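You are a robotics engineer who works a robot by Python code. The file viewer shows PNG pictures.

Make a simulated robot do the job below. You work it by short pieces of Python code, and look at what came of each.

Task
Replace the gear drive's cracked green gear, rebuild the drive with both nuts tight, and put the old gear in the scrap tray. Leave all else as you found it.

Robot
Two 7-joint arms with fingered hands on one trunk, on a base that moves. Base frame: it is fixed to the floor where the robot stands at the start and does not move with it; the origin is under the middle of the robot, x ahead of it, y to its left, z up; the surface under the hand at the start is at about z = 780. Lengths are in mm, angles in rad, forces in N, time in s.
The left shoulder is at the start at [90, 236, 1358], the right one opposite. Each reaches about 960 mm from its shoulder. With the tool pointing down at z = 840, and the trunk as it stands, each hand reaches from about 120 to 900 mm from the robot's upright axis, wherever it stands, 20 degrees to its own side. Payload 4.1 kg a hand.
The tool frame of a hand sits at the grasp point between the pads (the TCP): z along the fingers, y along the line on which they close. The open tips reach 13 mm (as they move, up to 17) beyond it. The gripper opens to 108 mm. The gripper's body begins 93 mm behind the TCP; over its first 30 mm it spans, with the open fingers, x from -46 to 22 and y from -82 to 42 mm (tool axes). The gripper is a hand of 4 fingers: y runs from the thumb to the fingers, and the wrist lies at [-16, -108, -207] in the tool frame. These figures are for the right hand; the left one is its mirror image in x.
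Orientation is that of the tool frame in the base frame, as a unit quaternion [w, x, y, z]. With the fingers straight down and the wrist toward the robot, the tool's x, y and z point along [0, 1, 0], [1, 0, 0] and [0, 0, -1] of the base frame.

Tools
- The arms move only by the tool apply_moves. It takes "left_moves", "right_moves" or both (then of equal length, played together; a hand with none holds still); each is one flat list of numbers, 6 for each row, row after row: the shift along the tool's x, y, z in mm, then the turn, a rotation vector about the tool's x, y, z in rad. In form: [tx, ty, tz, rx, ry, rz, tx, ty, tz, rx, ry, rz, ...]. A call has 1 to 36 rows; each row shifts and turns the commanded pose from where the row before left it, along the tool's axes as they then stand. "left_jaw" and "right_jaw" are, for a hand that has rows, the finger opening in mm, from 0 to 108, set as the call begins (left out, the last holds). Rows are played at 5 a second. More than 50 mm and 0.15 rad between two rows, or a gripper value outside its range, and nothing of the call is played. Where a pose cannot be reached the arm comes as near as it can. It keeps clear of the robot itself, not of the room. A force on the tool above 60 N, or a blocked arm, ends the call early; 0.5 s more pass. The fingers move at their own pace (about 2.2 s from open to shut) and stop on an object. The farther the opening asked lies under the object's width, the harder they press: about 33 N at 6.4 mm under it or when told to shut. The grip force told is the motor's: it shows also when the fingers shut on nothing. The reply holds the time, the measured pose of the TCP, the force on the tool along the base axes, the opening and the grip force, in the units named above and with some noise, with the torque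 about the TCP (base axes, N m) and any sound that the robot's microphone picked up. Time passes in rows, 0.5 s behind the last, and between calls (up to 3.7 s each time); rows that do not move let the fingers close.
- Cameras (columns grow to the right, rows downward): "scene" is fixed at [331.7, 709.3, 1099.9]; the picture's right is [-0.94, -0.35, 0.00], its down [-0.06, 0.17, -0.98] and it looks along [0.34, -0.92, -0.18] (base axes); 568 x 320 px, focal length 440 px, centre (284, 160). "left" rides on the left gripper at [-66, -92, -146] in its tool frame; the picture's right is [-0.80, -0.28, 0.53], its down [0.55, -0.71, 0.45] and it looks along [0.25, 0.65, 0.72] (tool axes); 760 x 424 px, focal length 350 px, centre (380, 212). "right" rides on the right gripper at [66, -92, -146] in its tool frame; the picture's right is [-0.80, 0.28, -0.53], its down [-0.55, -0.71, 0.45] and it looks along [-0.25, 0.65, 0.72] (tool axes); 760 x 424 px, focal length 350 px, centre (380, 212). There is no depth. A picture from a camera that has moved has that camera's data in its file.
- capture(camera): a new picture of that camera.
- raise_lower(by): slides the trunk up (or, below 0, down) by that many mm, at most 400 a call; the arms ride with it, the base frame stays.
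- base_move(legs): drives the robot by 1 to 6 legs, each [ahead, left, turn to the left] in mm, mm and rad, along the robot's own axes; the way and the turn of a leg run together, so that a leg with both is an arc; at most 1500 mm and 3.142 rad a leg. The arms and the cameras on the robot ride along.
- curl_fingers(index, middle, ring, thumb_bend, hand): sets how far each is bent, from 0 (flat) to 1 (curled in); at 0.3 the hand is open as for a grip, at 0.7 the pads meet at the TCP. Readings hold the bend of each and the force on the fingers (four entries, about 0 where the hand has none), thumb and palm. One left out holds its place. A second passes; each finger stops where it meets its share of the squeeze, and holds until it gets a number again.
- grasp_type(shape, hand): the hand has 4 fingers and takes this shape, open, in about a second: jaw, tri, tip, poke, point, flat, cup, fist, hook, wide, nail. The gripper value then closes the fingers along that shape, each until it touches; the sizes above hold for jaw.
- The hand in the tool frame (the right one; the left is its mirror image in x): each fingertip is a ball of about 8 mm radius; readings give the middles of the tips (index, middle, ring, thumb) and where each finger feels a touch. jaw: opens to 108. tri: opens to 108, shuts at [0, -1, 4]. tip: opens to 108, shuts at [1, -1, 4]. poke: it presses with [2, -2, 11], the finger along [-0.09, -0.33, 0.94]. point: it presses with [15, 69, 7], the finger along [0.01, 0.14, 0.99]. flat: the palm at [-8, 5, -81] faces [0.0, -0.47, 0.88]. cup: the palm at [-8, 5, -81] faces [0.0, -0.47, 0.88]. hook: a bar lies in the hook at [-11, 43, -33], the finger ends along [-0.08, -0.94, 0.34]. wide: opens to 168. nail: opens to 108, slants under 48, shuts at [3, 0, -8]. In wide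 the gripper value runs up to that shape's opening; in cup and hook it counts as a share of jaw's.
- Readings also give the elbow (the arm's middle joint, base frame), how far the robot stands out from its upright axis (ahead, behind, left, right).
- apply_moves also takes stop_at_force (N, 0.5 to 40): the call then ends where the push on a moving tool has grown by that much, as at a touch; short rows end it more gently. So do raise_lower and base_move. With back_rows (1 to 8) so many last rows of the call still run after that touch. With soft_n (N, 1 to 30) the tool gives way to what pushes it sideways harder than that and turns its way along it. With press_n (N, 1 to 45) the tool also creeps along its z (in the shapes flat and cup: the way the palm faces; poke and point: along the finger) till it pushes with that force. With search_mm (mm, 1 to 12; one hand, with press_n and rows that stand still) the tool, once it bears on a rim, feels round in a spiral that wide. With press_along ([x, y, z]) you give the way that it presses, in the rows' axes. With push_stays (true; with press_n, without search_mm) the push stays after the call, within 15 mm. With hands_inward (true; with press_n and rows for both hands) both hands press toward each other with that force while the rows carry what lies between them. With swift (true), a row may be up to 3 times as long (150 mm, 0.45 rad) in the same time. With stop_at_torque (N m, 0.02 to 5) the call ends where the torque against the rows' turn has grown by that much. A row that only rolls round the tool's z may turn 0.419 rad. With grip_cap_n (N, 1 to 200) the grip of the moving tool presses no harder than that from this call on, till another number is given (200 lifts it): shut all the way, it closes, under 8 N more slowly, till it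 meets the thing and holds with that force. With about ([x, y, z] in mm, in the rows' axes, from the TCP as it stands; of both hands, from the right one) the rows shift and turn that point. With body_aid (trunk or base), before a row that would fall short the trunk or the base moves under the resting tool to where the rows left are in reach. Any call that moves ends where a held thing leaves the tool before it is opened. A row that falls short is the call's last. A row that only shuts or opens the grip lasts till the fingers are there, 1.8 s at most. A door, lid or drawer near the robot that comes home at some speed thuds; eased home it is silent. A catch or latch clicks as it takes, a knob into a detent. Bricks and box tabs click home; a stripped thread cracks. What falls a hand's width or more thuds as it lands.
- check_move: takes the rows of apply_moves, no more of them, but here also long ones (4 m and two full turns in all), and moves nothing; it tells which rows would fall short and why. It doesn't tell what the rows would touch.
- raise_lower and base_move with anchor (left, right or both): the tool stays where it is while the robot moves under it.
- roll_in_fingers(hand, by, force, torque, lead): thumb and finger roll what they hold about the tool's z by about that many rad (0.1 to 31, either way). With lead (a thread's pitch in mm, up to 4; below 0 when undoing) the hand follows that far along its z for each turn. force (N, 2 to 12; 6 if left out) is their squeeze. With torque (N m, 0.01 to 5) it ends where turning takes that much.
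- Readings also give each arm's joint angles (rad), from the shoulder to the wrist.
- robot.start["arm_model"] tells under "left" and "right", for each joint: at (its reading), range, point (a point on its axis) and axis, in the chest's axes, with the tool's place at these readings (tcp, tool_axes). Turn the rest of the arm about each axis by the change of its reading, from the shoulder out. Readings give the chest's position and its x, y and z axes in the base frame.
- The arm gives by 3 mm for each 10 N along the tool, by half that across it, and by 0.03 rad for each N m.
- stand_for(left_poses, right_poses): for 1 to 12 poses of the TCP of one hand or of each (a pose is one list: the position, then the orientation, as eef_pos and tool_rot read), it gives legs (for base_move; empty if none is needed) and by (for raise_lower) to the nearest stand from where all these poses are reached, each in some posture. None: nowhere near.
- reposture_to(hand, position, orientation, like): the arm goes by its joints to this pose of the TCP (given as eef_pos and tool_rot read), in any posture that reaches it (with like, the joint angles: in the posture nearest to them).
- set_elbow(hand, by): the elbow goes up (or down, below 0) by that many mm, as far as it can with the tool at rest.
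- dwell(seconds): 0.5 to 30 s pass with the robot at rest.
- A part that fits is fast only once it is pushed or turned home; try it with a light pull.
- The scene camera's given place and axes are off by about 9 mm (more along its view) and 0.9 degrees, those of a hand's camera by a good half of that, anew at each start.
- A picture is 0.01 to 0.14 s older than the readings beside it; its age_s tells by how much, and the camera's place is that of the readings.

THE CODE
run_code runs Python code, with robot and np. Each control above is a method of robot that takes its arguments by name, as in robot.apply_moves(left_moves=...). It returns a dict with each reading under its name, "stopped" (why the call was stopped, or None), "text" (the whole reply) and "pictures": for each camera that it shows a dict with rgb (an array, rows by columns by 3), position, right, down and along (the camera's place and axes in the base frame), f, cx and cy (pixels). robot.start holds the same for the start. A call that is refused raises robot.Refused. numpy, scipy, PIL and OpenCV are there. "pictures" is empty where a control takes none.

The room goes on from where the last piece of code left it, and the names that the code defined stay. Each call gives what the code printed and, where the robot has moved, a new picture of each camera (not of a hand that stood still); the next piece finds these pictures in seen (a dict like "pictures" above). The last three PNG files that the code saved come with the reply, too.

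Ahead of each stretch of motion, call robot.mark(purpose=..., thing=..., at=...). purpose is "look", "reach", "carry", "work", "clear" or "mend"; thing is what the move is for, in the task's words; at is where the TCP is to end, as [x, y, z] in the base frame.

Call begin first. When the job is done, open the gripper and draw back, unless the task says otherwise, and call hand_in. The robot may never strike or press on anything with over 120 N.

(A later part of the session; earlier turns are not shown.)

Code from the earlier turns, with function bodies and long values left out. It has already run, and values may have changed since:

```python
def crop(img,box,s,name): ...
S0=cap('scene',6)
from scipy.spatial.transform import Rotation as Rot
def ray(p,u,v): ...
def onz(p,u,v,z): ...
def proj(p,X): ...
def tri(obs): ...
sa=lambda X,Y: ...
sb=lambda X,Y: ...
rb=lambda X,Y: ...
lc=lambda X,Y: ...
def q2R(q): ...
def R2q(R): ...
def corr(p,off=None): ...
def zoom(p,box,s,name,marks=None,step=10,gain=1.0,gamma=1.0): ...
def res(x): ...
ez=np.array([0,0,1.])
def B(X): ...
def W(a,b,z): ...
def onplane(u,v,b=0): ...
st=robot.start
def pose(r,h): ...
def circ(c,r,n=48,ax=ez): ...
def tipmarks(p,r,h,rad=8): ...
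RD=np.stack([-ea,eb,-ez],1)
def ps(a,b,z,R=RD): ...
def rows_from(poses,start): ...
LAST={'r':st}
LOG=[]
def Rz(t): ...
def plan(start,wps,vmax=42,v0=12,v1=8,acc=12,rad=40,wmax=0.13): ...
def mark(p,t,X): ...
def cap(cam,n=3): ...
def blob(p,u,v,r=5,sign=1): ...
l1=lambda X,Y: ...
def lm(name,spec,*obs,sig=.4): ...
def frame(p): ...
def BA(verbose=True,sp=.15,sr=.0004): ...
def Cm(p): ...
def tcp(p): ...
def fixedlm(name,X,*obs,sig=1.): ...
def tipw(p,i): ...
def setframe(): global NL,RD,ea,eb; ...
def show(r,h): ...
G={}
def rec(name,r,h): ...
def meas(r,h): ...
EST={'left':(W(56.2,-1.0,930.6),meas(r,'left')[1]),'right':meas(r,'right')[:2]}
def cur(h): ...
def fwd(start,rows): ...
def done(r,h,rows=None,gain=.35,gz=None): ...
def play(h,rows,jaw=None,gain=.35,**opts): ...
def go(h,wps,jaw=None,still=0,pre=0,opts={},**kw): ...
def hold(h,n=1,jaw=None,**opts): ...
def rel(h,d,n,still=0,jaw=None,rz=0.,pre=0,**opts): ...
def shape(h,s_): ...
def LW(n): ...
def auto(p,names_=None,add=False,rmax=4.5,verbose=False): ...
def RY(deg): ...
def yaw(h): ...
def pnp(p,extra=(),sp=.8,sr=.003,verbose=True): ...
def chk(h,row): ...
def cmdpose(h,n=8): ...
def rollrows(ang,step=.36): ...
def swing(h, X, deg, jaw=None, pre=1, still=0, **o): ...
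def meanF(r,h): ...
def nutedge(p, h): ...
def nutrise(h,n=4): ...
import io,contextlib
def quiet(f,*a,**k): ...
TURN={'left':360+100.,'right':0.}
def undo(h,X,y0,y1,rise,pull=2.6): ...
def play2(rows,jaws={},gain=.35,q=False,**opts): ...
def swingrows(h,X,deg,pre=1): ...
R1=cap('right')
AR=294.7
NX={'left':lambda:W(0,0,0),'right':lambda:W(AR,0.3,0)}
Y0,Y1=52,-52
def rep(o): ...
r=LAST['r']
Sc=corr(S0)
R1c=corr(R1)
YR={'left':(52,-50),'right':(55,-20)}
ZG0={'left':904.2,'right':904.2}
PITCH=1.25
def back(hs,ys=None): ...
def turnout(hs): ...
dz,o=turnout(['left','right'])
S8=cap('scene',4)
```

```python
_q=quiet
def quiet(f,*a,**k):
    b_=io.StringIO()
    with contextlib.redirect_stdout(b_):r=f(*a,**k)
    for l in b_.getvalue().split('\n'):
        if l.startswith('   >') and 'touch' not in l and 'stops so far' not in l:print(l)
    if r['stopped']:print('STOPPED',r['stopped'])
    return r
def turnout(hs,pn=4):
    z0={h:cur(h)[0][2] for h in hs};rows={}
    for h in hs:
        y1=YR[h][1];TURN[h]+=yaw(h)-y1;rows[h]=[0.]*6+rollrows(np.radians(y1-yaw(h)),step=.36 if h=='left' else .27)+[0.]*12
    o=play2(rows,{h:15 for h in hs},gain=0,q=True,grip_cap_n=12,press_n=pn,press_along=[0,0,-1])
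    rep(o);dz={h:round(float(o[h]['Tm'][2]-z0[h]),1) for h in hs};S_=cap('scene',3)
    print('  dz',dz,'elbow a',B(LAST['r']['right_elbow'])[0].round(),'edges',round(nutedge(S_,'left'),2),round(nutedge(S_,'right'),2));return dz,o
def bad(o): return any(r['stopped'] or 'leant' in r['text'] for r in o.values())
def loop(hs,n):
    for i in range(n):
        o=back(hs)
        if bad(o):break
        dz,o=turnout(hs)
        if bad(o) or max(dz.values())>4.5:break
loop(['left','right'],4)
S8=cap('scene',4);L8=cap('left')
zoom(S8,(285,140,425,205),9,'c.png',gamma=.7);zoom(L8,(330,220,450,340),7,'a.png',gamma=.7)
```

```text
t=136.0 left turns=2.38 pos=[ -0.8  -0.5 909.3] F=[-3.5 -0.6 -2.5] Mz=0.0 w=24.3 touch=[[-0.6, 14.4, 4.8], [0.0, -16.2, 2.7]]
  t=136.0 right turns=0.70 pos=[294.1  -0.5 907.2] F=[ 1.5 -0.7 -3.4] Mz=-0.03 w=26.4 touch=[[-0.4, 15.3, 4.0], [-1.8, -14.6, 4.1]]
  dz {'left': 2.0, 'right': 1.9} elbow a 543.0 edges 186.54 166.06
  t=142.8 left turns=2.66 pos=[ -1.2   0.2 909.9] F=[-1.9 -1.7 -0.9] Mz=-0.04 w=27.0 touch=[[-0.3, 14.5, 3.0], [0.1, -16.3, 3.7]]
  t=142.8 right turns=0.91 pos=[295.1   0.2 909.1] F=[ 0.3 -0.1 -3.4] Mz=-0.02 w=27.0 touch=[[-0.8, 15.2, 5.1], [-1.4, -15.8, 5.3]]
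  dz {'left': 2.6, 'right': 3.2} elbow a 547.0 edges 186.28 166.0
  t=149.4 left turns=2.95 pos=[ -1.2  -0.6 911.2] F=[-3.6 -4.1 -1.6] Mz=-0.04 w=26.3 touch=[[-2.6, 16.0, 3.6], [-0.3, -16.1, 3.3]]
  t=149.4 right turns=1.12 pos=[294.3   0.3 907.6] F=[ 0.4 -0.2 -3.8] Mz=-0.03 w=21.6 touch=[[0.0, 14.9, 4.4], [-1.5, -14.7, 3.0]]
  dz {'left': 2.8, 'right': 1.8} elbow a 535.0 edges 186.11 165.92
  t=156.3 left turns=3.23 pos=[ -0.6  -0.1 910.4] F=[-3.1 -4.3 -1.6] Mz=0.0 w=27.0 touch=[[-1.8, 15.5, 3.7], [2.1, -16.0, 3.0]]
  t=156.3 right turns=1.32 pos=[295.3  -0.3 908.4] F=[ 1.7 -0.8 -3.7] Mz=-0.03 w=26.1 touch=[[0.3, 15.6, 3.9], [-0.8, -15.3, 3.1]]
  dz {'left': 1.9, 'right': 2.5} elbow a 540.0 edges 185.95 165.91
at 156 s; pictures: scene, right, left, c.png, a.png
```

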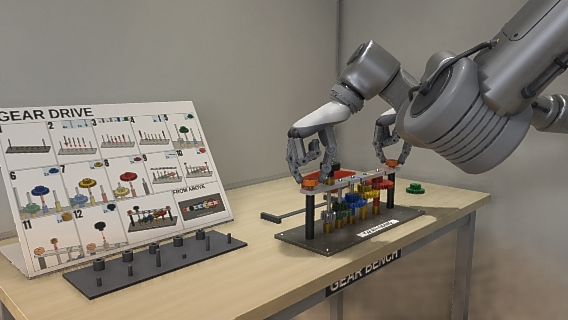

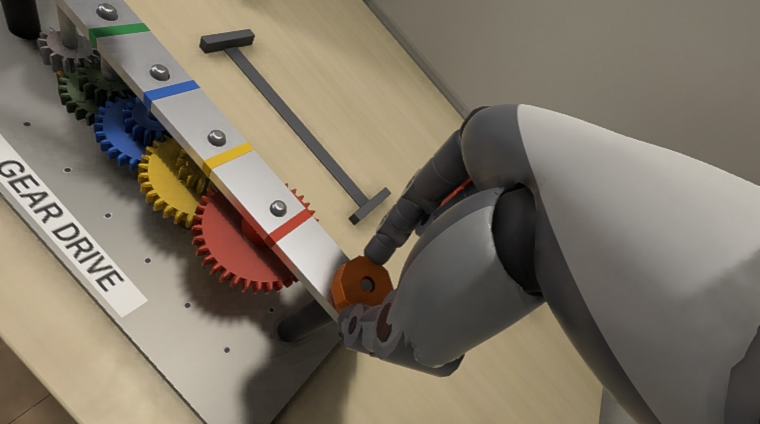

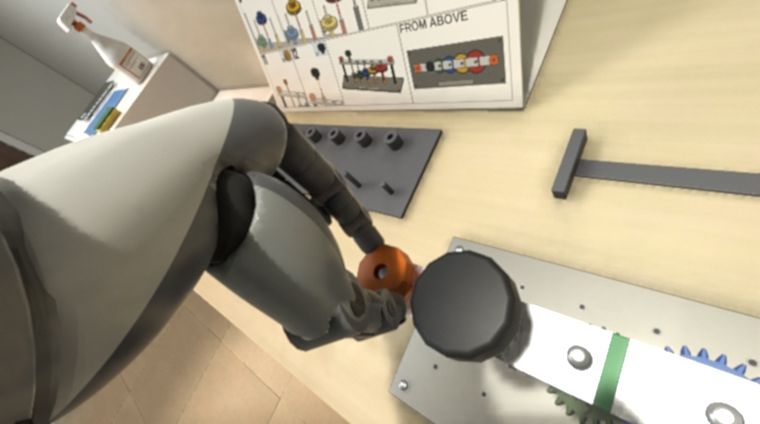

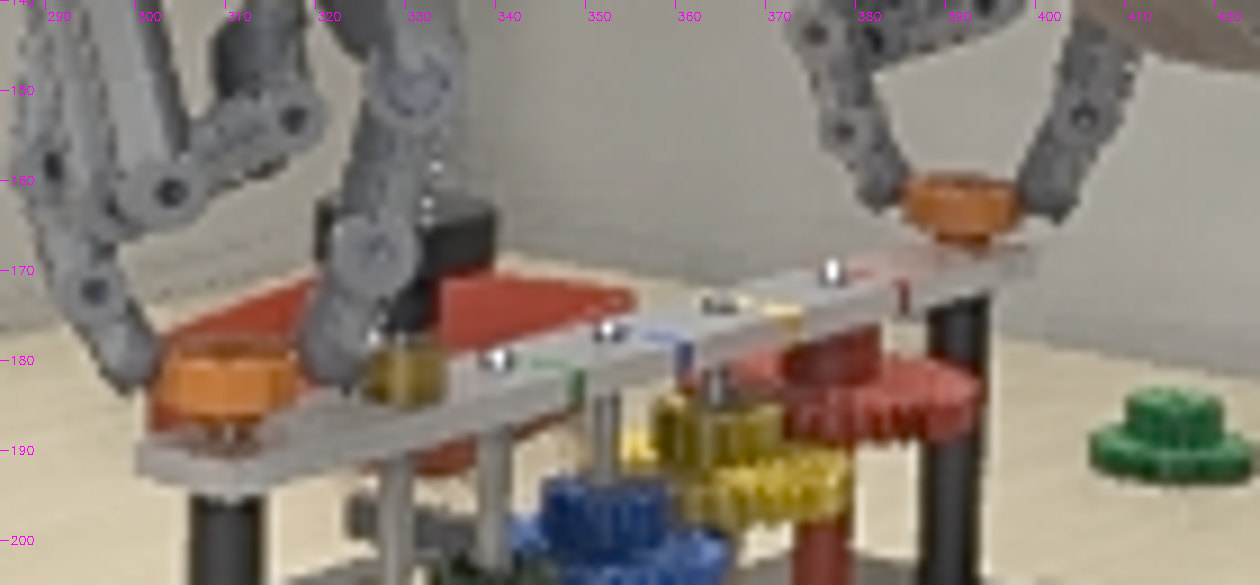

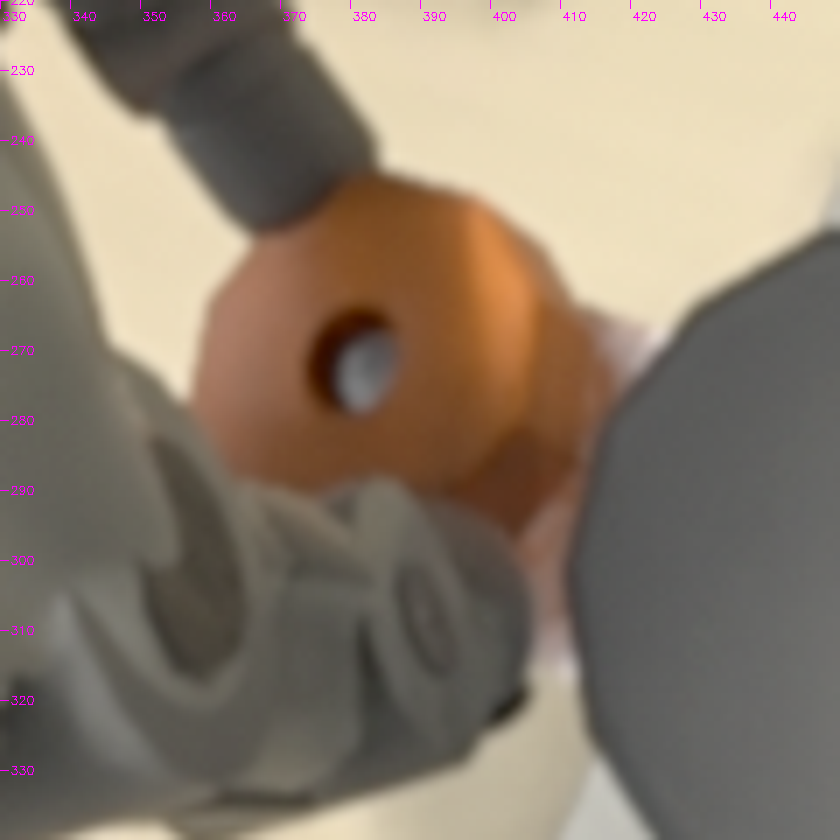

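```python
YR['left']=(52,-42)
loop(['left','right'],5)
S8=cap('scene',4);L8=cap('left')
zoom(S8,(285,140,425,205),9,'c.png',gamma=.7);zoom(L8,(330,220,450,340),7,'a.png',gamma=.7)
```

```text
t=163.1 left turns=3.49 pos=[ -0.3   0.7 910.7] F=[-3.  -3.  -2.2] Mz=-0.03 w=25.0 touch=[[-0.4, 15.2, 4.6], [2.0, -15.9, 2.3]]
  t=163.1 right turns=1.53 pos=[295.2   0.6 908.3] F=[-0.2 -1.2 -3.6] Mz=0.0 w=26.0 touch=[[0.1, 15.2, 3.9], [-1.5, -14.9, 3.2]]
  dz {'left': 2.1, 'right': 2.1} elbow a 546.0 edges 185.7 165.59
  t=168.9 left turns=3.75 pos=[ -1.6  -0.2 911.5] F=[-4.6 -2.9 -1.8] Mz=-0.02 w=26.3 touch=[[-0.7, 15.1, 3.6], [-0.9, -15.3, 2.5]]
  t=168.9 right turns=1.74 pos=[294.6   0.5 907.1] F=[ 0.2 -1.1 -3.9] Mz=-0.01 w=27.0 touch=[[0.1, 15.8, 3.9], [0.1, -15.9, 2.7]]
  dz {'left': 2.3, 'right': 1.0} elbow a 531.0 edges 185.61 165.5
  t=175.9 left turns=4.01 pos=[ -1.1   0.  911.9] F=[-1.5 -1.8 -2.2] Mz=0.01 w=25.1 touch=[[0.1, 15.9, 4.4], [0.9, -16.6, 2.7]]
  t=175.9 right turns=1.95 pos=[294.    0.7 910. ] F=[-0.3 -0.3 -3.2] Mz=-0.01 w=23.8 touch=[[-0.2, 14.6, 5.2], [-0.6, -16.0, 5.1]]
  dz {'left': 2.7, 'right': 3.3} elbow a 540.0 edges 185.48 165.28
  t=181.9 left turns=4.27 pos=[  0.    0.8 915.5] F=[-1.1 -0.7 -0.3] Mz=0.0 w=25.7 touch=[[0.0, 15.9, 4.0], [-0.5, -15.8, 3.7]]
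  t=181.9 right turns=2.16 pos=[294.8  -0.2 910.9] F=[-1.3  0.3 -3. ] Mz=-0.03 w=26.9 touch=[[-0.3, 14.6, 4.6], [-0.1, -15.3, 4.9]]
  dz {'left': 6.6, 'right': 3.4} elbow a 543.0 edges 182.54 165.2
at 182 s; pictures: scene, left, c.png, a.png
```

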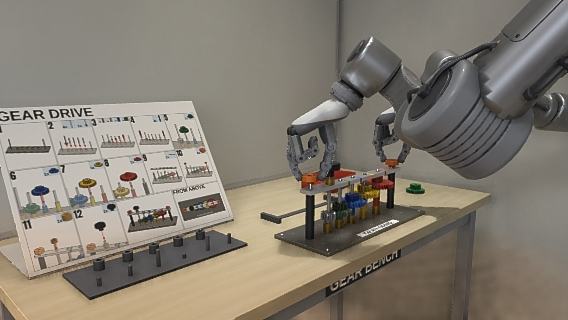

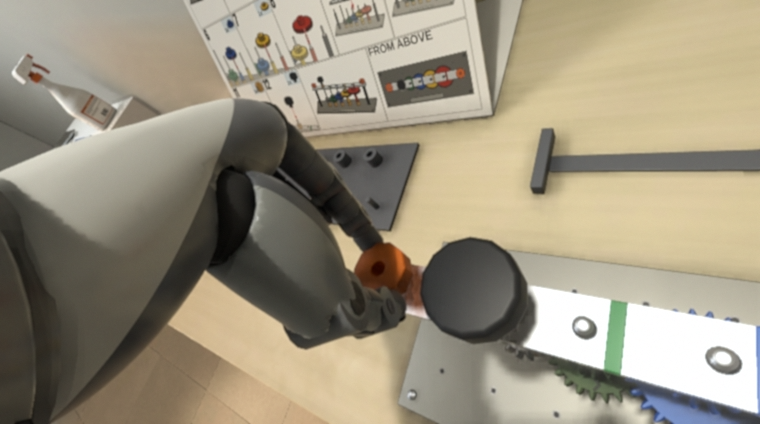

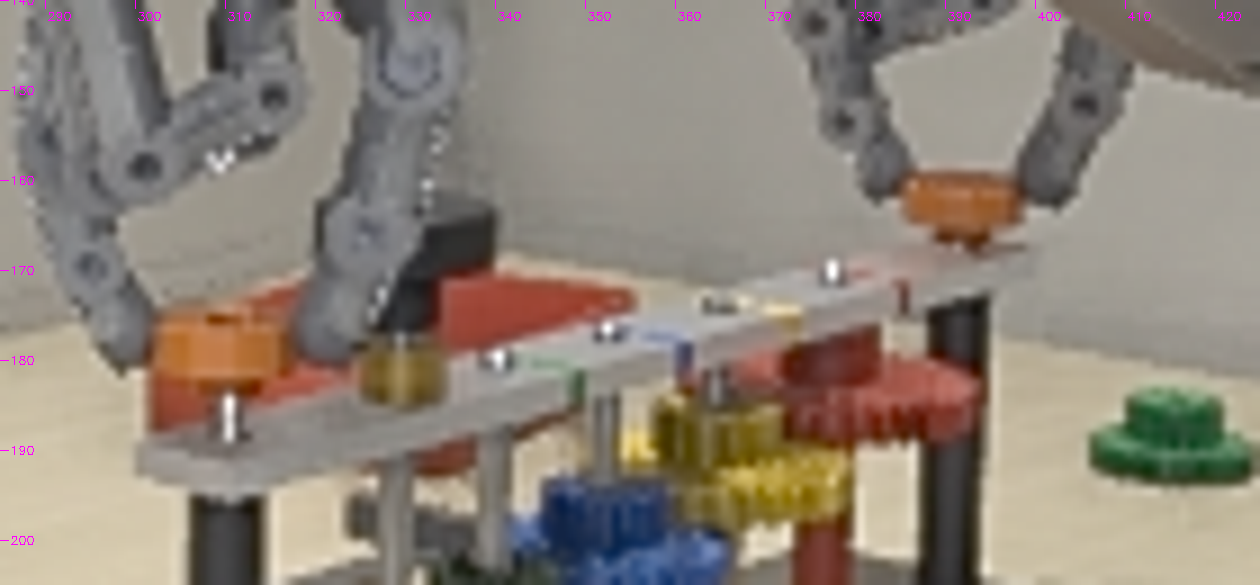

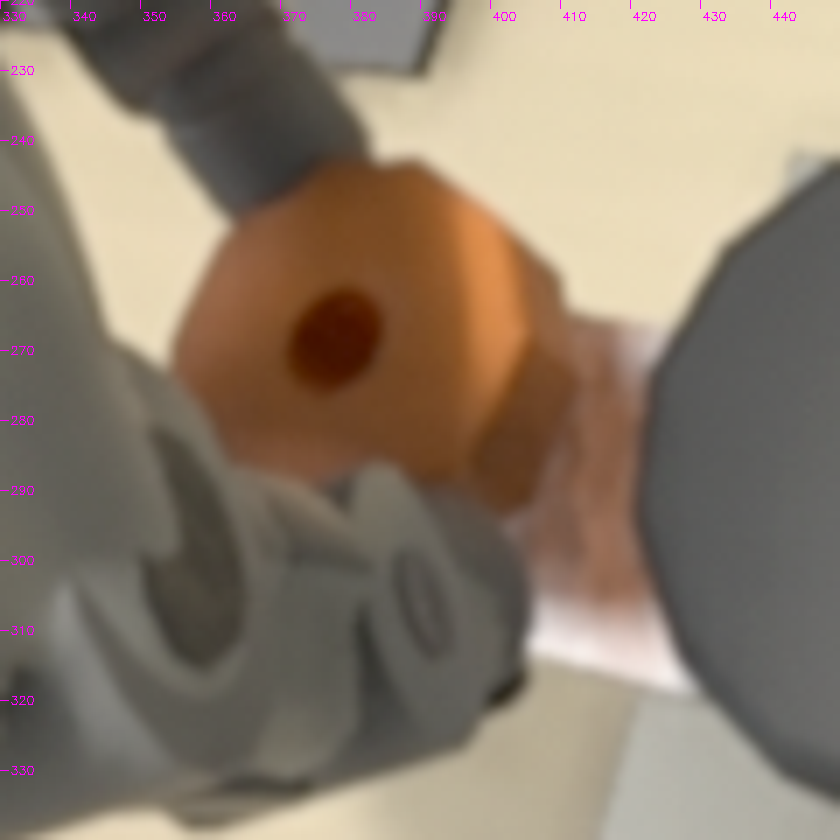

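```python
EST['left']=meas(LAST['r'],'left')[:2]
G['nutL']=dict(T=cur('left')[0],rise=10.4)
PL=(-95,-25)
mark('carry','left nut',W(*PL,799))
T,R=cur('left')
r=go('left',[(T+ez*26,R,10),(W(-80,-20,935),RY(-10),40),(W(*PL,850),RD,20),(W(*PL,808),RD)],v0=6,v1=5)
L9=cap('left');S9=cap('scene')
zoom(L9,(330,220,450,340),7,'a.png',gamma=.7);u,v=proj(Sc,W(*PL,800));zoom(S9,(int(u)-40,int(v)-40,int(u)+40,int(v)+25),12,'b.png',gamma=.7)
```

```text
t=185.5 left est=[-95.6 -25.1 808.4] pred=[-95. -25. 808.] read=[-97.3 -24.2 807.9] cam=[-95.8 -26.6 810.2] rot=[-0. -0. -0.]
   Fabz=[ 1.1  0.6 -0.2] Mabz=[-0.0, -0.01, 0.0] w=25.7 g=12.6 stop=None
   tips [[-0.4, 21.1, 3.0], [8.9, -3.3, -62.4], [26.7, -4.7, -70.9], [0.6, -21.1, 3.0]] ff [11.0, 0.0, 0.0, 0.0, 11.1, 0.0]
   > left_touch: [[0.5, 16.6, 3.7], -, -, [-0.8, -14.3, 2.9]]
   > stops so far: 1
at 186 s; pictures: scene, left, a.png, b.png
```

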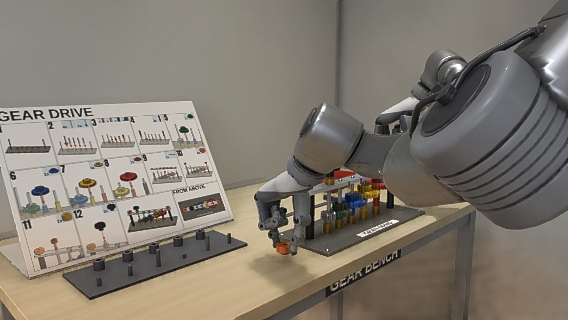

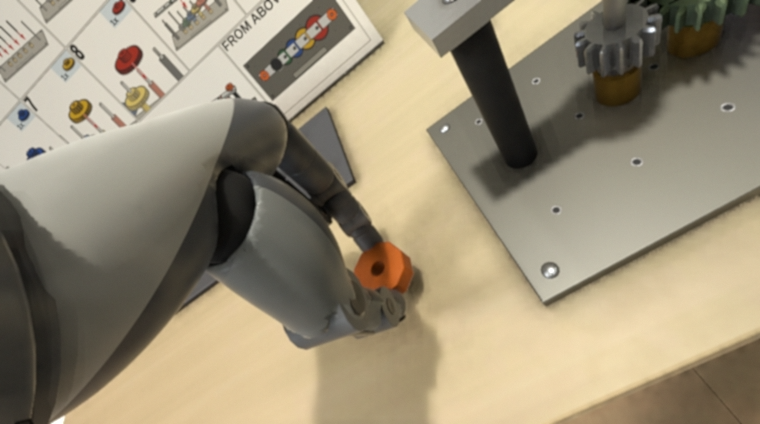

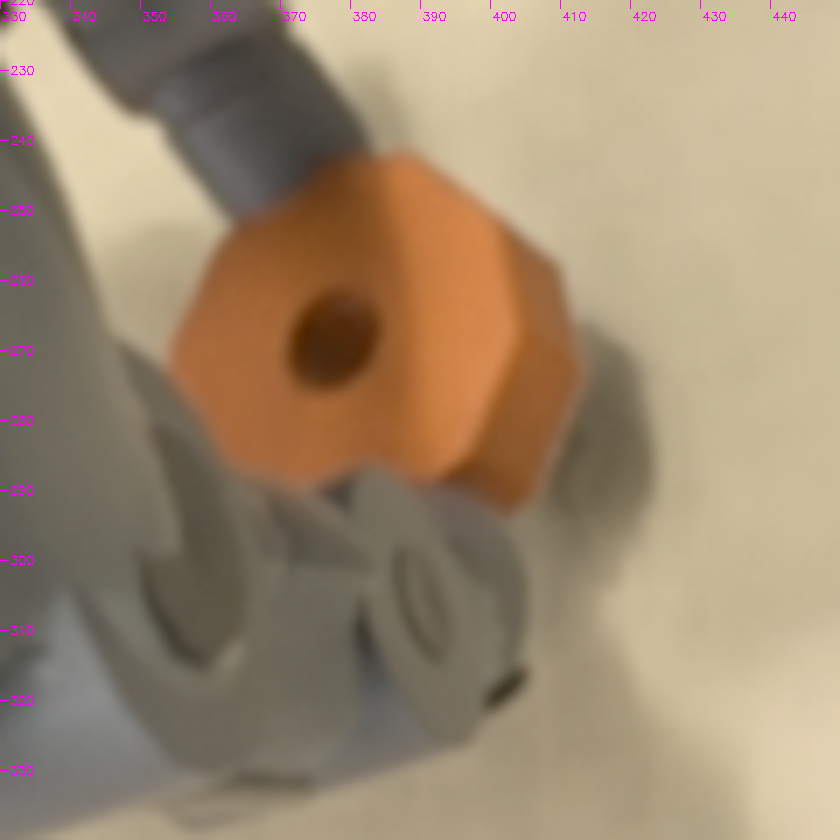

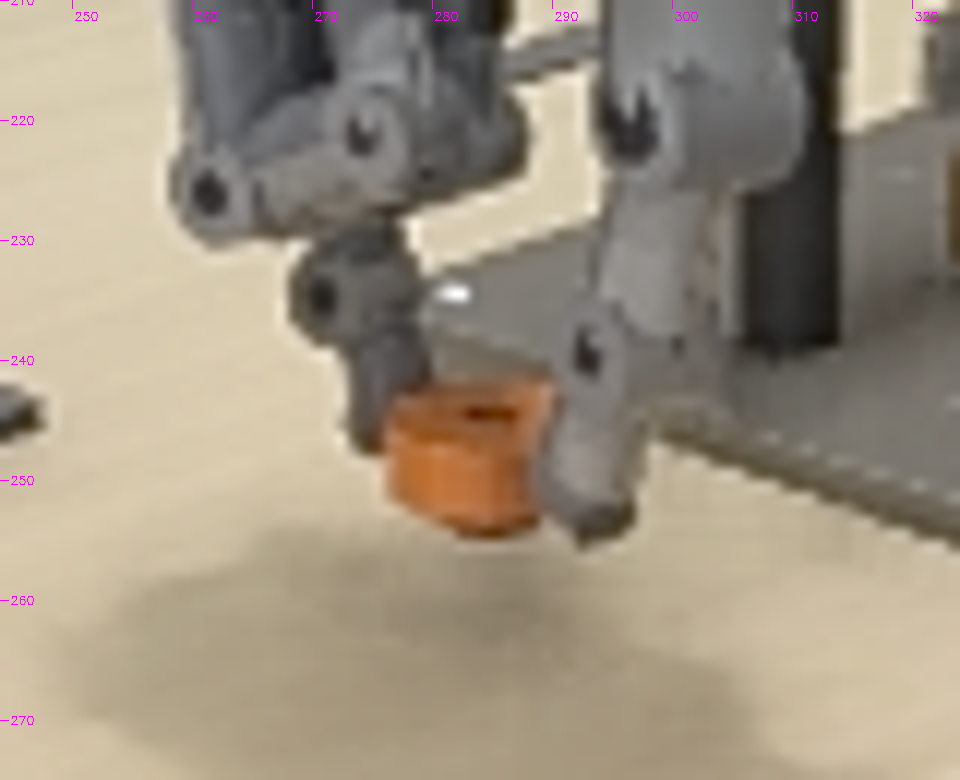

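```python
r=rel('left',-ez*14,7,stop_at_force=2)
print(B(r['left_elbow']))
L10=cap('left');q=pnp(L10)
```

```text
t=187.7 left est=[-95.8 -26.1 797.1] pred=[-95.6 -25.1 794.4] read=[-96.2 -25.9 796.4] cam=[-95.5 -26.9 797.8] rot=[-0.1 -0.  -0. ]
   Fabz=[-0.3  0.3  0.9] Mabz=[0.03, -0.02, -0.02] w=25.7 g=11.9 stop=stopped in row 7 (left hand): the force on the tool changed by as much as was asked; the commanded pose now lies on the row's line, as far along as the tool got
   tips [[-0.3, 19.4, 3.7], [8.9, -3.3, -62.4], [26.7, -4.7, -70.9], [0.6, -21.1, 3.0]] ff [11.5, 0.0, 0.0, 0.0, 11.4, 0.1]
   > left_touch: [[1.3, 16.6, 4.6], -, -, [-0.2, -15.4, 2.8]]
   > stops so far: 1
   > stopped in row 7 (left hand): the force on the tool changed by as much as was asked; the commanded pose now lies on the row's line, as far along as the tool got
[-271.3 -434.4 1044.7]
pnp n 4 cost 6.3 TCP [-96.2 -25.5 798.4] rot [-0.29, 0.3, 0.08]
at 188 s; pictures: scene, left
```

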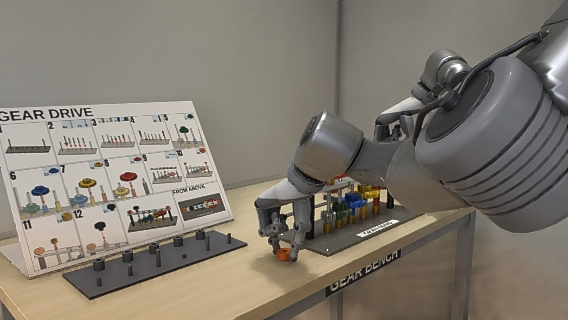

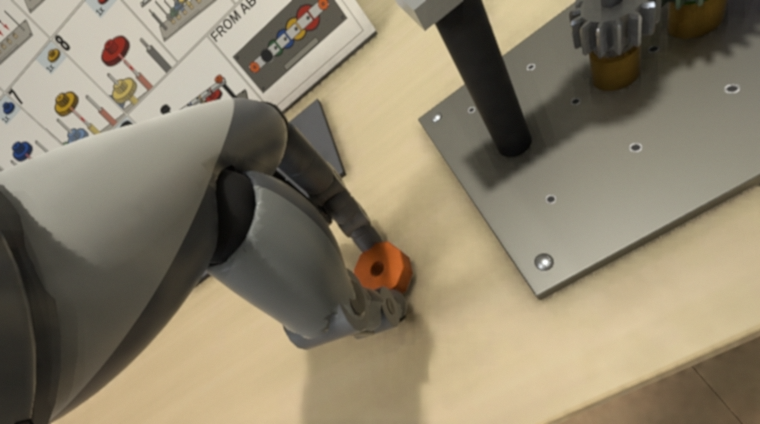

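```python
G['nutL'].update(Tp=cur('left')[0],Rp=cur('left')[1])
mark('clear','left nut',W(-40,-10,985))
T,R=cur('left')
r=go('left',[(T+ez*60,RD,20),(W(-80,-20,960),RD,40),(W(-30,-5,990),RD)],jaw=50,pre=1,v0=8)
S9=cap('scene');u,v=proj(Sc,W(*PL,800));zoom(S9,(int(u)-40,int(v)-40,int(u)+40,int(v)+25),12,'b.png',gamma=.7)
mark('work','right nut',W(AR,0,915))
loop(['right'],6)
```

```text
t=191.3 left est=[-30.2  -4.6 989.9] pred=[-30.  -5. 990.] read=[-30.2  -3.5 989.1] cam=[-31.   -4.1 990.1] rot=[-0.1 -0.  -0. ]
   Fabz=[-0.8 -0.7 -0.3] Mabz=[0.0, -0.01, -0.02] w=50.1 g=0.1 stop=None
   tips [[-0.5, 33.2, 4.1], [9.9, -4.7, -51.0], [28.0, -6.9, -59.2], [2.8, -32.7, 2.9]] ff [0.1, 0.0, 0.1, 0.0, 0.0, 0.0]
   > stops so far: 1
  t=197.3 right turns=2.37 pos=[295.1   0.  908.3] F=[-1.4 -0.3 -3.6] Mz=-0.05 w=27.4 touch=[[-0.1, 15.0, 4.4], [-0.2, -15.3, 2.5]]
  dz {'right': 1.2} elbow a 534.0 edges 181.43 165.03
  t=203.2 right turns=2.57 pos=[295.    0.5 910.4] F=[-1.1 -0.3 -3.7] Mz=-0.04 w=24.2 touch=[[-0.7, 15.6, 5.0], [-1.1, -15.7, 3.7]]
  dz {'right': 2.5} elbow a 539.0 edges 181.44 164.99
  t=208.7 right turns=2.78 pos=[294.9   0.9 910.9] F=[-0.7  1.4 -3.2] Mz=-0.05 w=27.8 touch=[[-0.2, 14.4, 3.3], [0.1, -15.1, 3.9]]
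  dz {'right': 2.8} elbow a 542.0 edges 181.45 165.08
  t=214.3 right turns=2.99 pos=[294.7   0.  910.3] F=[-1.1 -0.7 -3.6] Mz=-0.04 w=25.8 touch=[[-1.3, 15.4, 4.4], [0.1, -15.3, 2.4]]
  dz {'right': 2.4} elbow a 535.0 edges 181.48 164.7
  t=219.9 right turns=3.20 pos=[294.7  -0.3 910.5] F=[-0.8 -0.5 -2.6] Mz=0.0 w=26.7 touch=[[0.2, 16.1, 4.0], [0.1, -14.9, 4.1]]
  dz {'right': 2.1} elbow a 538.0 edges 181.46 164.6
  t=225.5 right turns=3.41 pos=[295.   -0.2 911.5] F=[ 0.  -0.2 -4. ] Mz=-0.04 w=26.3 touch=[[0.4, 14.8, 3.9], [0.2, -16.0, 3.8]]
  dz {'right': 2.9} elbow a 547.0 edges 181.39 164.63
at 225 s; pictures: scene, left, b.png
```

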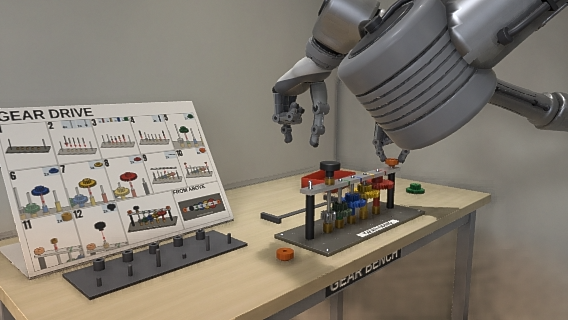

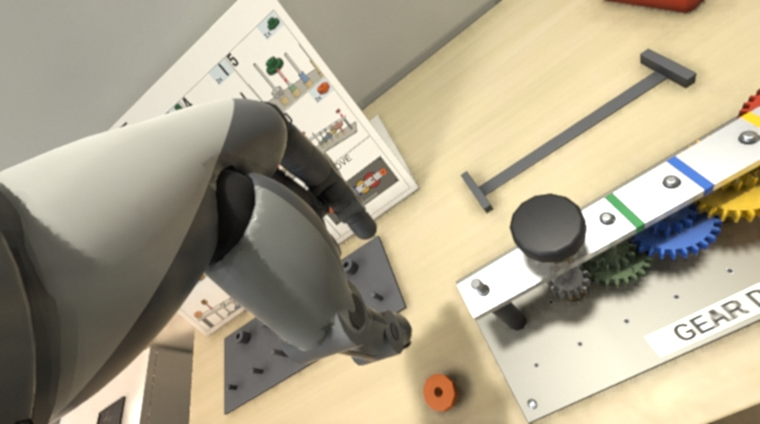

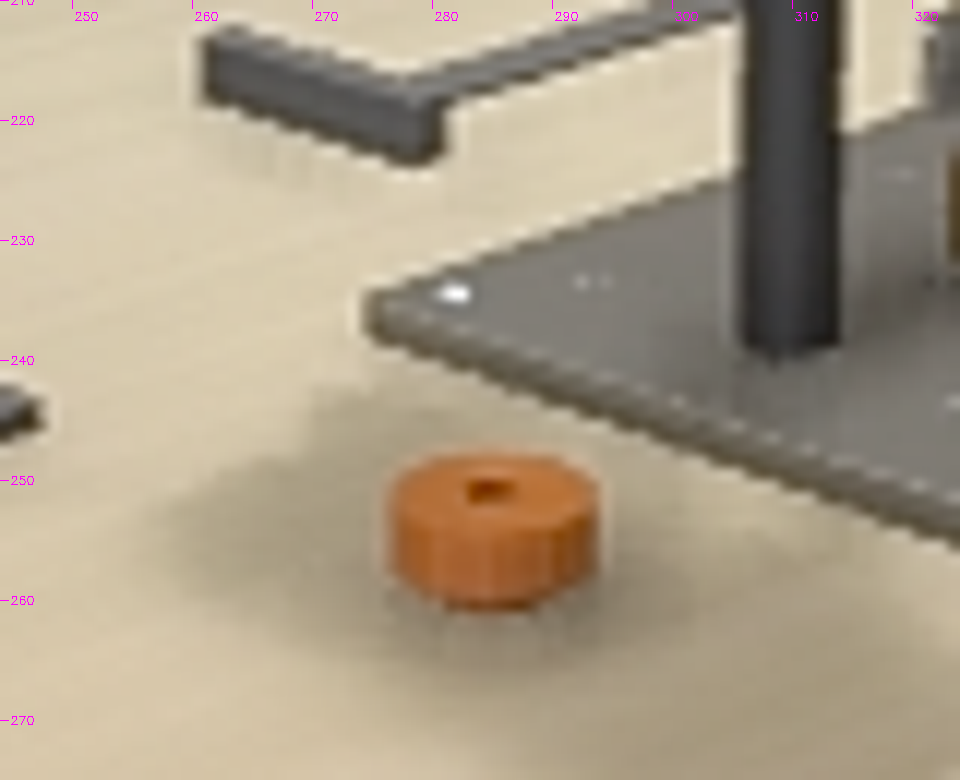

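```python
loop(['right'],5)
R4=cap('right');S9=cap('scene');zoom(R4,(320,220,440,340),7,'a.png',gamma=.7);zoom(S9,(360,140,425,185),14,'b.png',gamma=.7)
```

```text
t=231.1 right turns=3.62 pos=[294.7   0.5 911.3] F=[-1.3 -0.2 -4. ] Mz=-0.04 w=26.1 touch=[[-0.7, 14.9, 3.9], [0.3, -14.6, 2.7]]
  dz {'right': 2.4} elbow a 534.0 edges 181.47 164.42
  t=236.6 right turns=3.82 pos=[294.6  -0.3 910.8] F=[-0.6  1.4 -3.8] Mz=-0.03 w=24.4 touch=[[0.0, 15.6, 4.6], [-0.1, -14.8, 2.7]]
  dz {'right': 1.8} elbow a 541.0 edges 181.46 164.47
  t=242.4 right turns=4.03 pos=[295.5   0.1 912.5] F=[-0.5  0.2 -3.7] Mz=0.01 w=25.7 touch=[[0.0, 16.3, 4.8], [-0.7, -14.8, 4.6]]
  dz {'right': 3.0} elbow a 551.0 edges 181.42 164.22
  t=248.1 right turns=4.24 pos=[296.    0.3 914.4] F=[-0.6 -0.2 -0.1] Mz=0.01 w=24.4 touch=[[-0.7, 14.9, 4.7], [0.1, -15.1, 2.9]]
  dz {'right': 4.4} elbow a 534.0 edges 181.45 162.6
  t=257.8 right turns=4.45 pos=[294.9   1.3 951.4] F=[-0.4  0.  -0.3] Mz=0.0 w=28.3 touch=[[0.1, 15.0, 4.2], [0.2, -14.8, 3.0]]
  dz {'right': 41.3} elbow a 525.0 edges 181.42 147.26
at 258 s; pictures: scene, right, a.png, b.png
```

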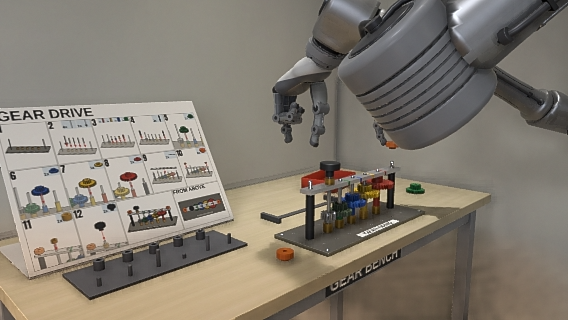

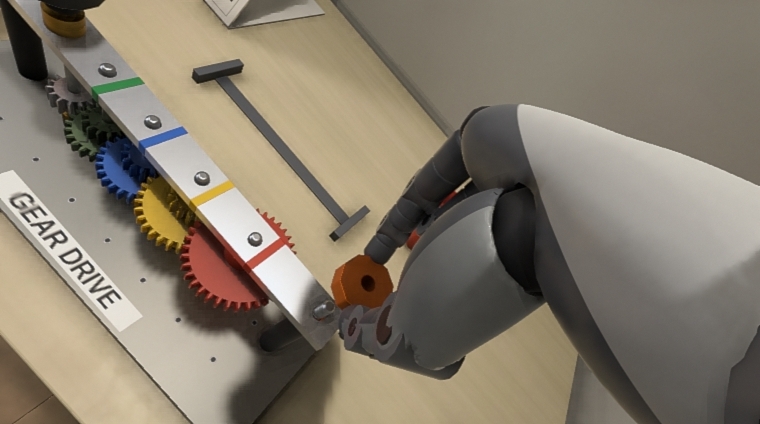

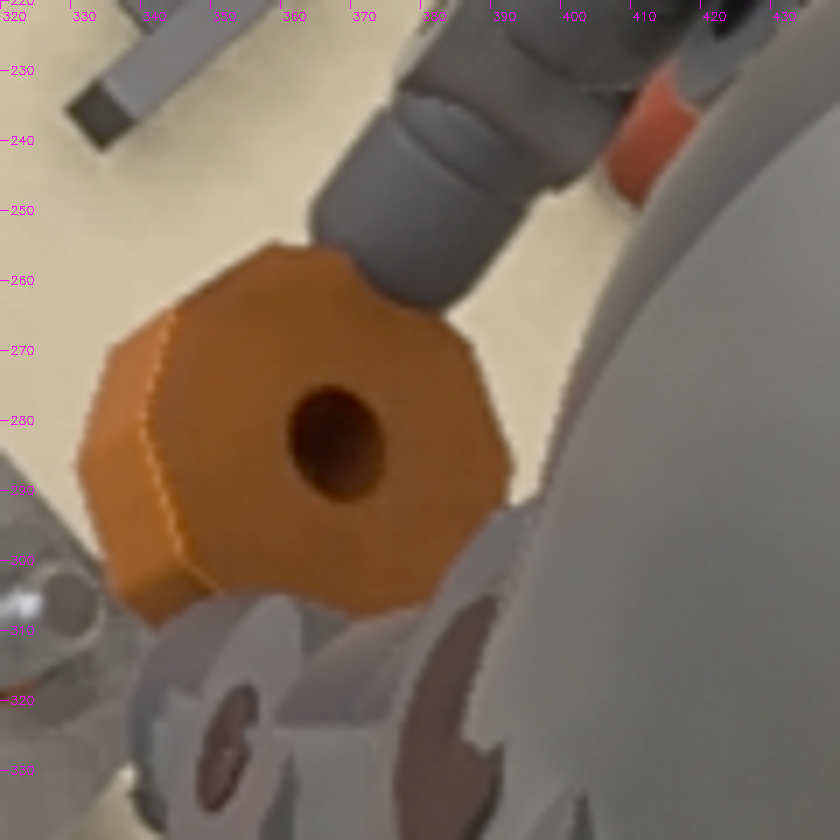

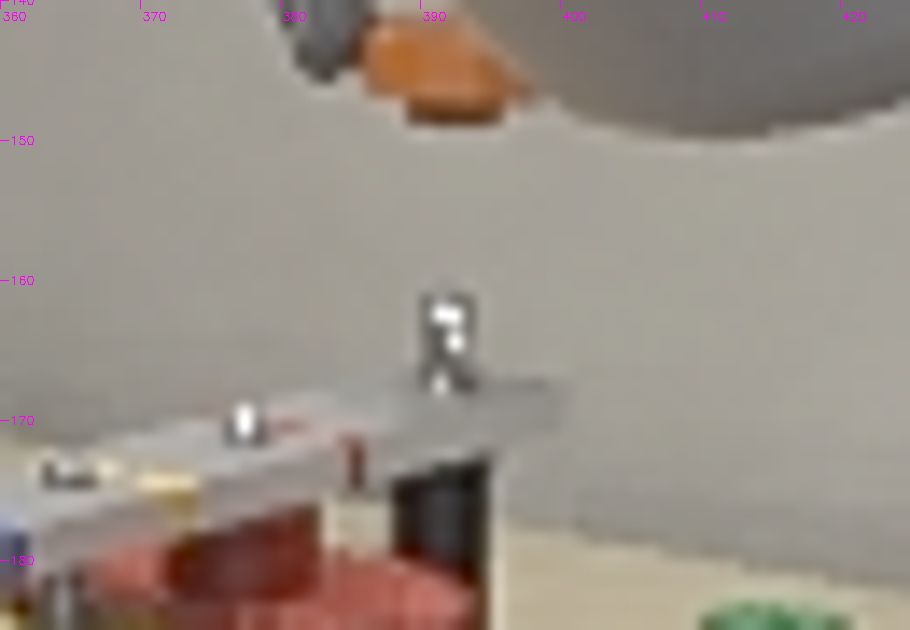

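```python
EST['right']=meas(LAST['r'],'right')[:2]
PR=(372,-72)
mark('carry','right nut',W(*PR,798))
r=go('right',[(W(365,-62,935),RY(10),45),(W(*PR,850),RY(15),20),(W(*PR,806),RY(15))],v0=8,v1=5)
print(B(r['right_elbow']))
r=rel('right',-ez*12,6,stop_at_force=2)
G['nutR']=dict(Tp=cur('right')[0],Rp=cur('right')[1])
R5=cap('right');zoom(R5,(320,220,440,340),7,'a.png',gamma=.7)
```

```text
t=260.5 right est=[371.9 -72.4 806. ] pred=[372. -72. 806.] read=[371.3 -72.5 805.7] cam=[372.  -73.7 806.2] rot=[ 0.2  0.1 14.8]
   Fabz=[-0.6 -0.2  0.5] Mabz=[-0.01, -0.0, -0.01] w=28.1 g=11.9 stop=None
   tips [[-0.5, 20.6, 4.8], [-9.2, -2.7, -62.9], [-27.2, -4.0, -71.0], [-1.1, -21.2, 2.9]] ff [9.4, 0.0, 0.0, 0.1, 9.6, 0.0]
   > right_touch: [[-0.4, 15.0, 3.7], -, -, [0.2, -15.1, 3.0]]
   > stops so far: 1
[ 470.3 -501.   991.9]
t=262.2 right est=[371.5 -73.1 797.2] pred=[371.9 -72.4 794. ] read=[371.3 -73.5 798. ] cam=[371.5 -73.  796.5] rot=[ 0.2  0.2 14.8]
   Fabz=[-0.5  0.3  0.7] Mabz=[-0.0, -0.01, 0.0] w=29.5 g=12.2 stop=stopped in row 6 (right hand): the force on the tool changed by as much as was asked; the commanded pose now lies on the row's line, as far along as the tool got
   tips [[-0.5, 20.6, 4.8], [-9.2, -2.7, -62.9], [-27.2, -4.0, -71.0], [-0.3, -20.9, 2.4]] ff [9.9, 0.0, 0.0, 0.1, 10.0, 0.1]
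   > right_touch: [[-0.8, 14.7, 3.3], -, -, [0.1, -15.0, 1.8]]
   > stops so far: 1
   > stopped in row 6 (right hand): the force on the tool changed by as much as was asked; the commanded pose now lies on the row's line, as far along as the tool got
at 262 s; pictures: scene, right, a.png
```

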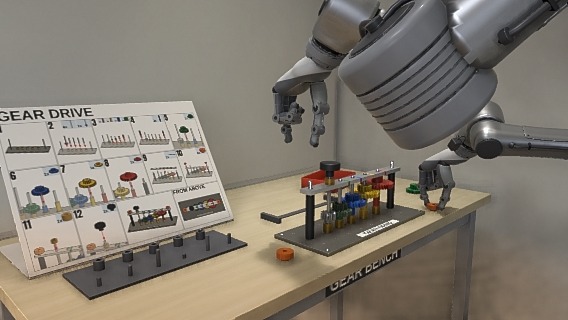

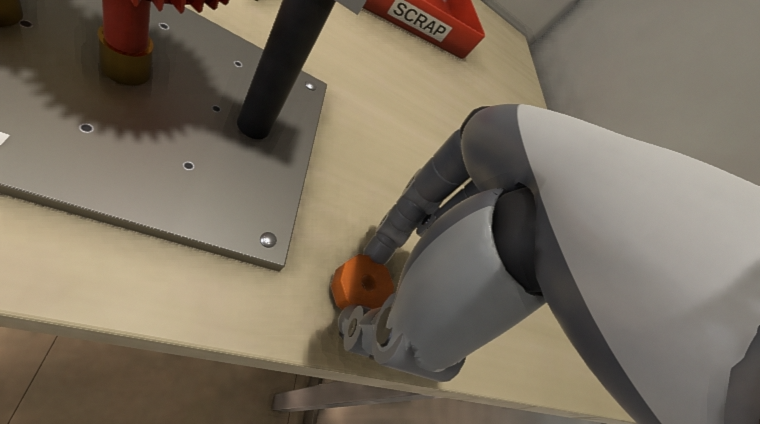

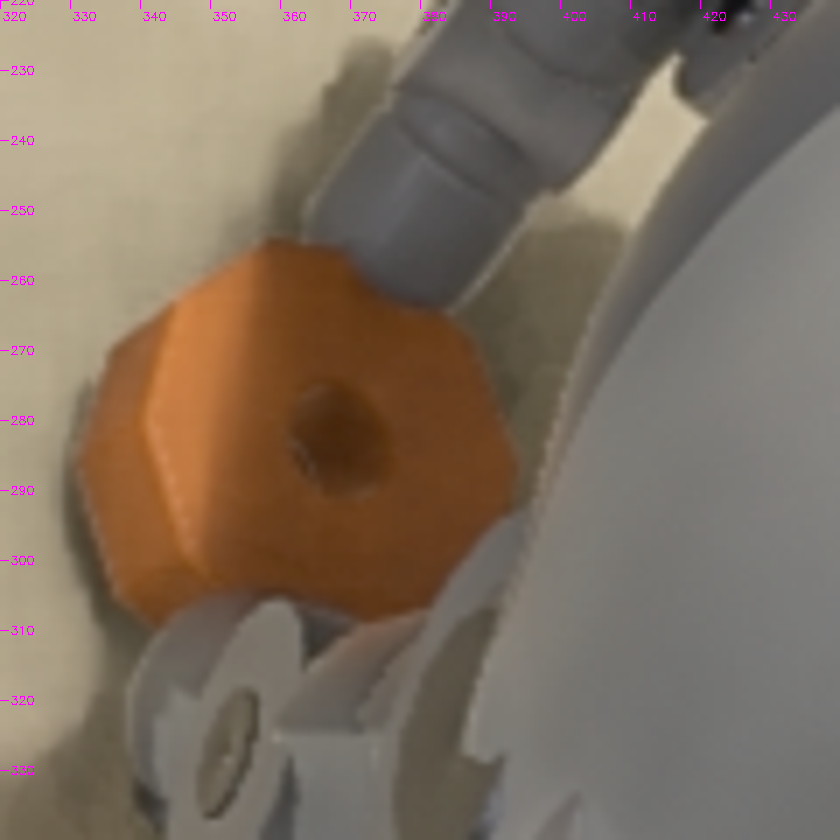

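```python
mark('clear','right nut',W(375,-20,985))
T,R=cur('right')
r=go('right',[(T+ez*70,R,25),(W(375,-20,985),RY(10))],jaw=50,pre=1,v0=8);print(B(r['right_elbow']))
AB_=116.
mark('reach','top bar',W(AB_,0,890))
shape('left','tri')
r=go('left',[(W(95,0,990),RD,40),(W(AB_+6,0,935),RD,15),(W(AB_+3,0,915),RD)],jaw=52,v1=5,still=1)
L11=cap('left');S11=cap('scene');R6=cap('right')
q=pnp(L11);q2=pnp(R6)
def rect(a0,a1,b0,b1,z):return np.array([W(a0,b0,z),W(a1,b0,z),W(a1,b1,z),W(a0,b1,z),W(a0,b0,z)])
zoom(L11,(300,120,600,400),4,'a.png',[proj(q,rect(20,250,-14,14,z)) for z in(890,883)],gamma=.8)
zoom(S11,(300,130,400,210),12,'b.png',gamma=.7)
zoom(R6,(0,100,400,424),3.3,'c.png',[proj(q2,rect(100,312,-14,14,z)) for z in(890,883)],gamma=.8,step=20)
```

```text
t=265.7 right est=[375.3 -20.2 985.4] pred=[375. -20. 985.] read=[375.8 -20.2 986.6] cam=[375.7 -21.  985.8] rot=[-0.1  0.1 10.2]
   Fabz=[-0.3 -0.5 -0.7] Mabz=[0.01, 0.0, 0.0] w=50.8 g=0.0 stop=None
   tips [[-0.2, 31.8, 4.1], [-9.2, -4.2, -50.4], [-27.5, -7.1, -59.6], [-4.0, -33.4, 2.7]] ff [0.1, 0.0, 0.1, 0.0, 0.0, 0.0]
   > stops so far: 1
[ 498.2 -376.2  993.7]
t=266.6 left est=[-30.4  -4.4 989.8] pred=[-30.2  -4.6 989.9] read=[-30.2  -4.  989.5] cam=[-31.4  -4.1 990.1] rot=[-0.1 -0.  -0. ]
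   Fabz=[-0.5 -0.1 -0.2] Mabz=[0.01, 0.0, 0.0] w=102.6 g=0.1 stop=None
   tips [[-9.9, 61.0, 3.9], [9.8, 55.7, 5.1], [28.0, -6.9, -59.2], [7.0, -61.5, 2.7]] ff [0.0, 0.1, 0.0, 0.0, 0.0, 0.0]
   > stops so far: 1
t=268.6 left est=[119.2  -0.2 915.1] pred=[119.   0. 915.] read=[120.1  -0.3 914.5] cam=[118.8  -0.7 916. ] rot=[0.1 0.  0. ]
   Fabz=[0.1 0.8 0.2] Mabz=[0.01, -0.0, -0.01] w=52.5 g=0.1 stop=None
   tips [[-8.8, 32.8, 3.2], [8.5, 33.7, 3.6], [27.6, -7.2, -60.6], [3.1, -34.4, 1.5]] ff [0.0, 0.0, 0.0, 0.0, 0.0, 0.0]
   > stops so far: 1
pnp n 7 cost 1.9 TCP [118.3   0.5 915.7] rot [-0.09, -0.05, 0.01]
pnp n 1 cost 0.1 TCP [375.5 -21.3 985.6] rot [-0.07, 0.09, 10.16]
at 269 s; pictures: scene, right, left, a.png, b.png, c.png
```

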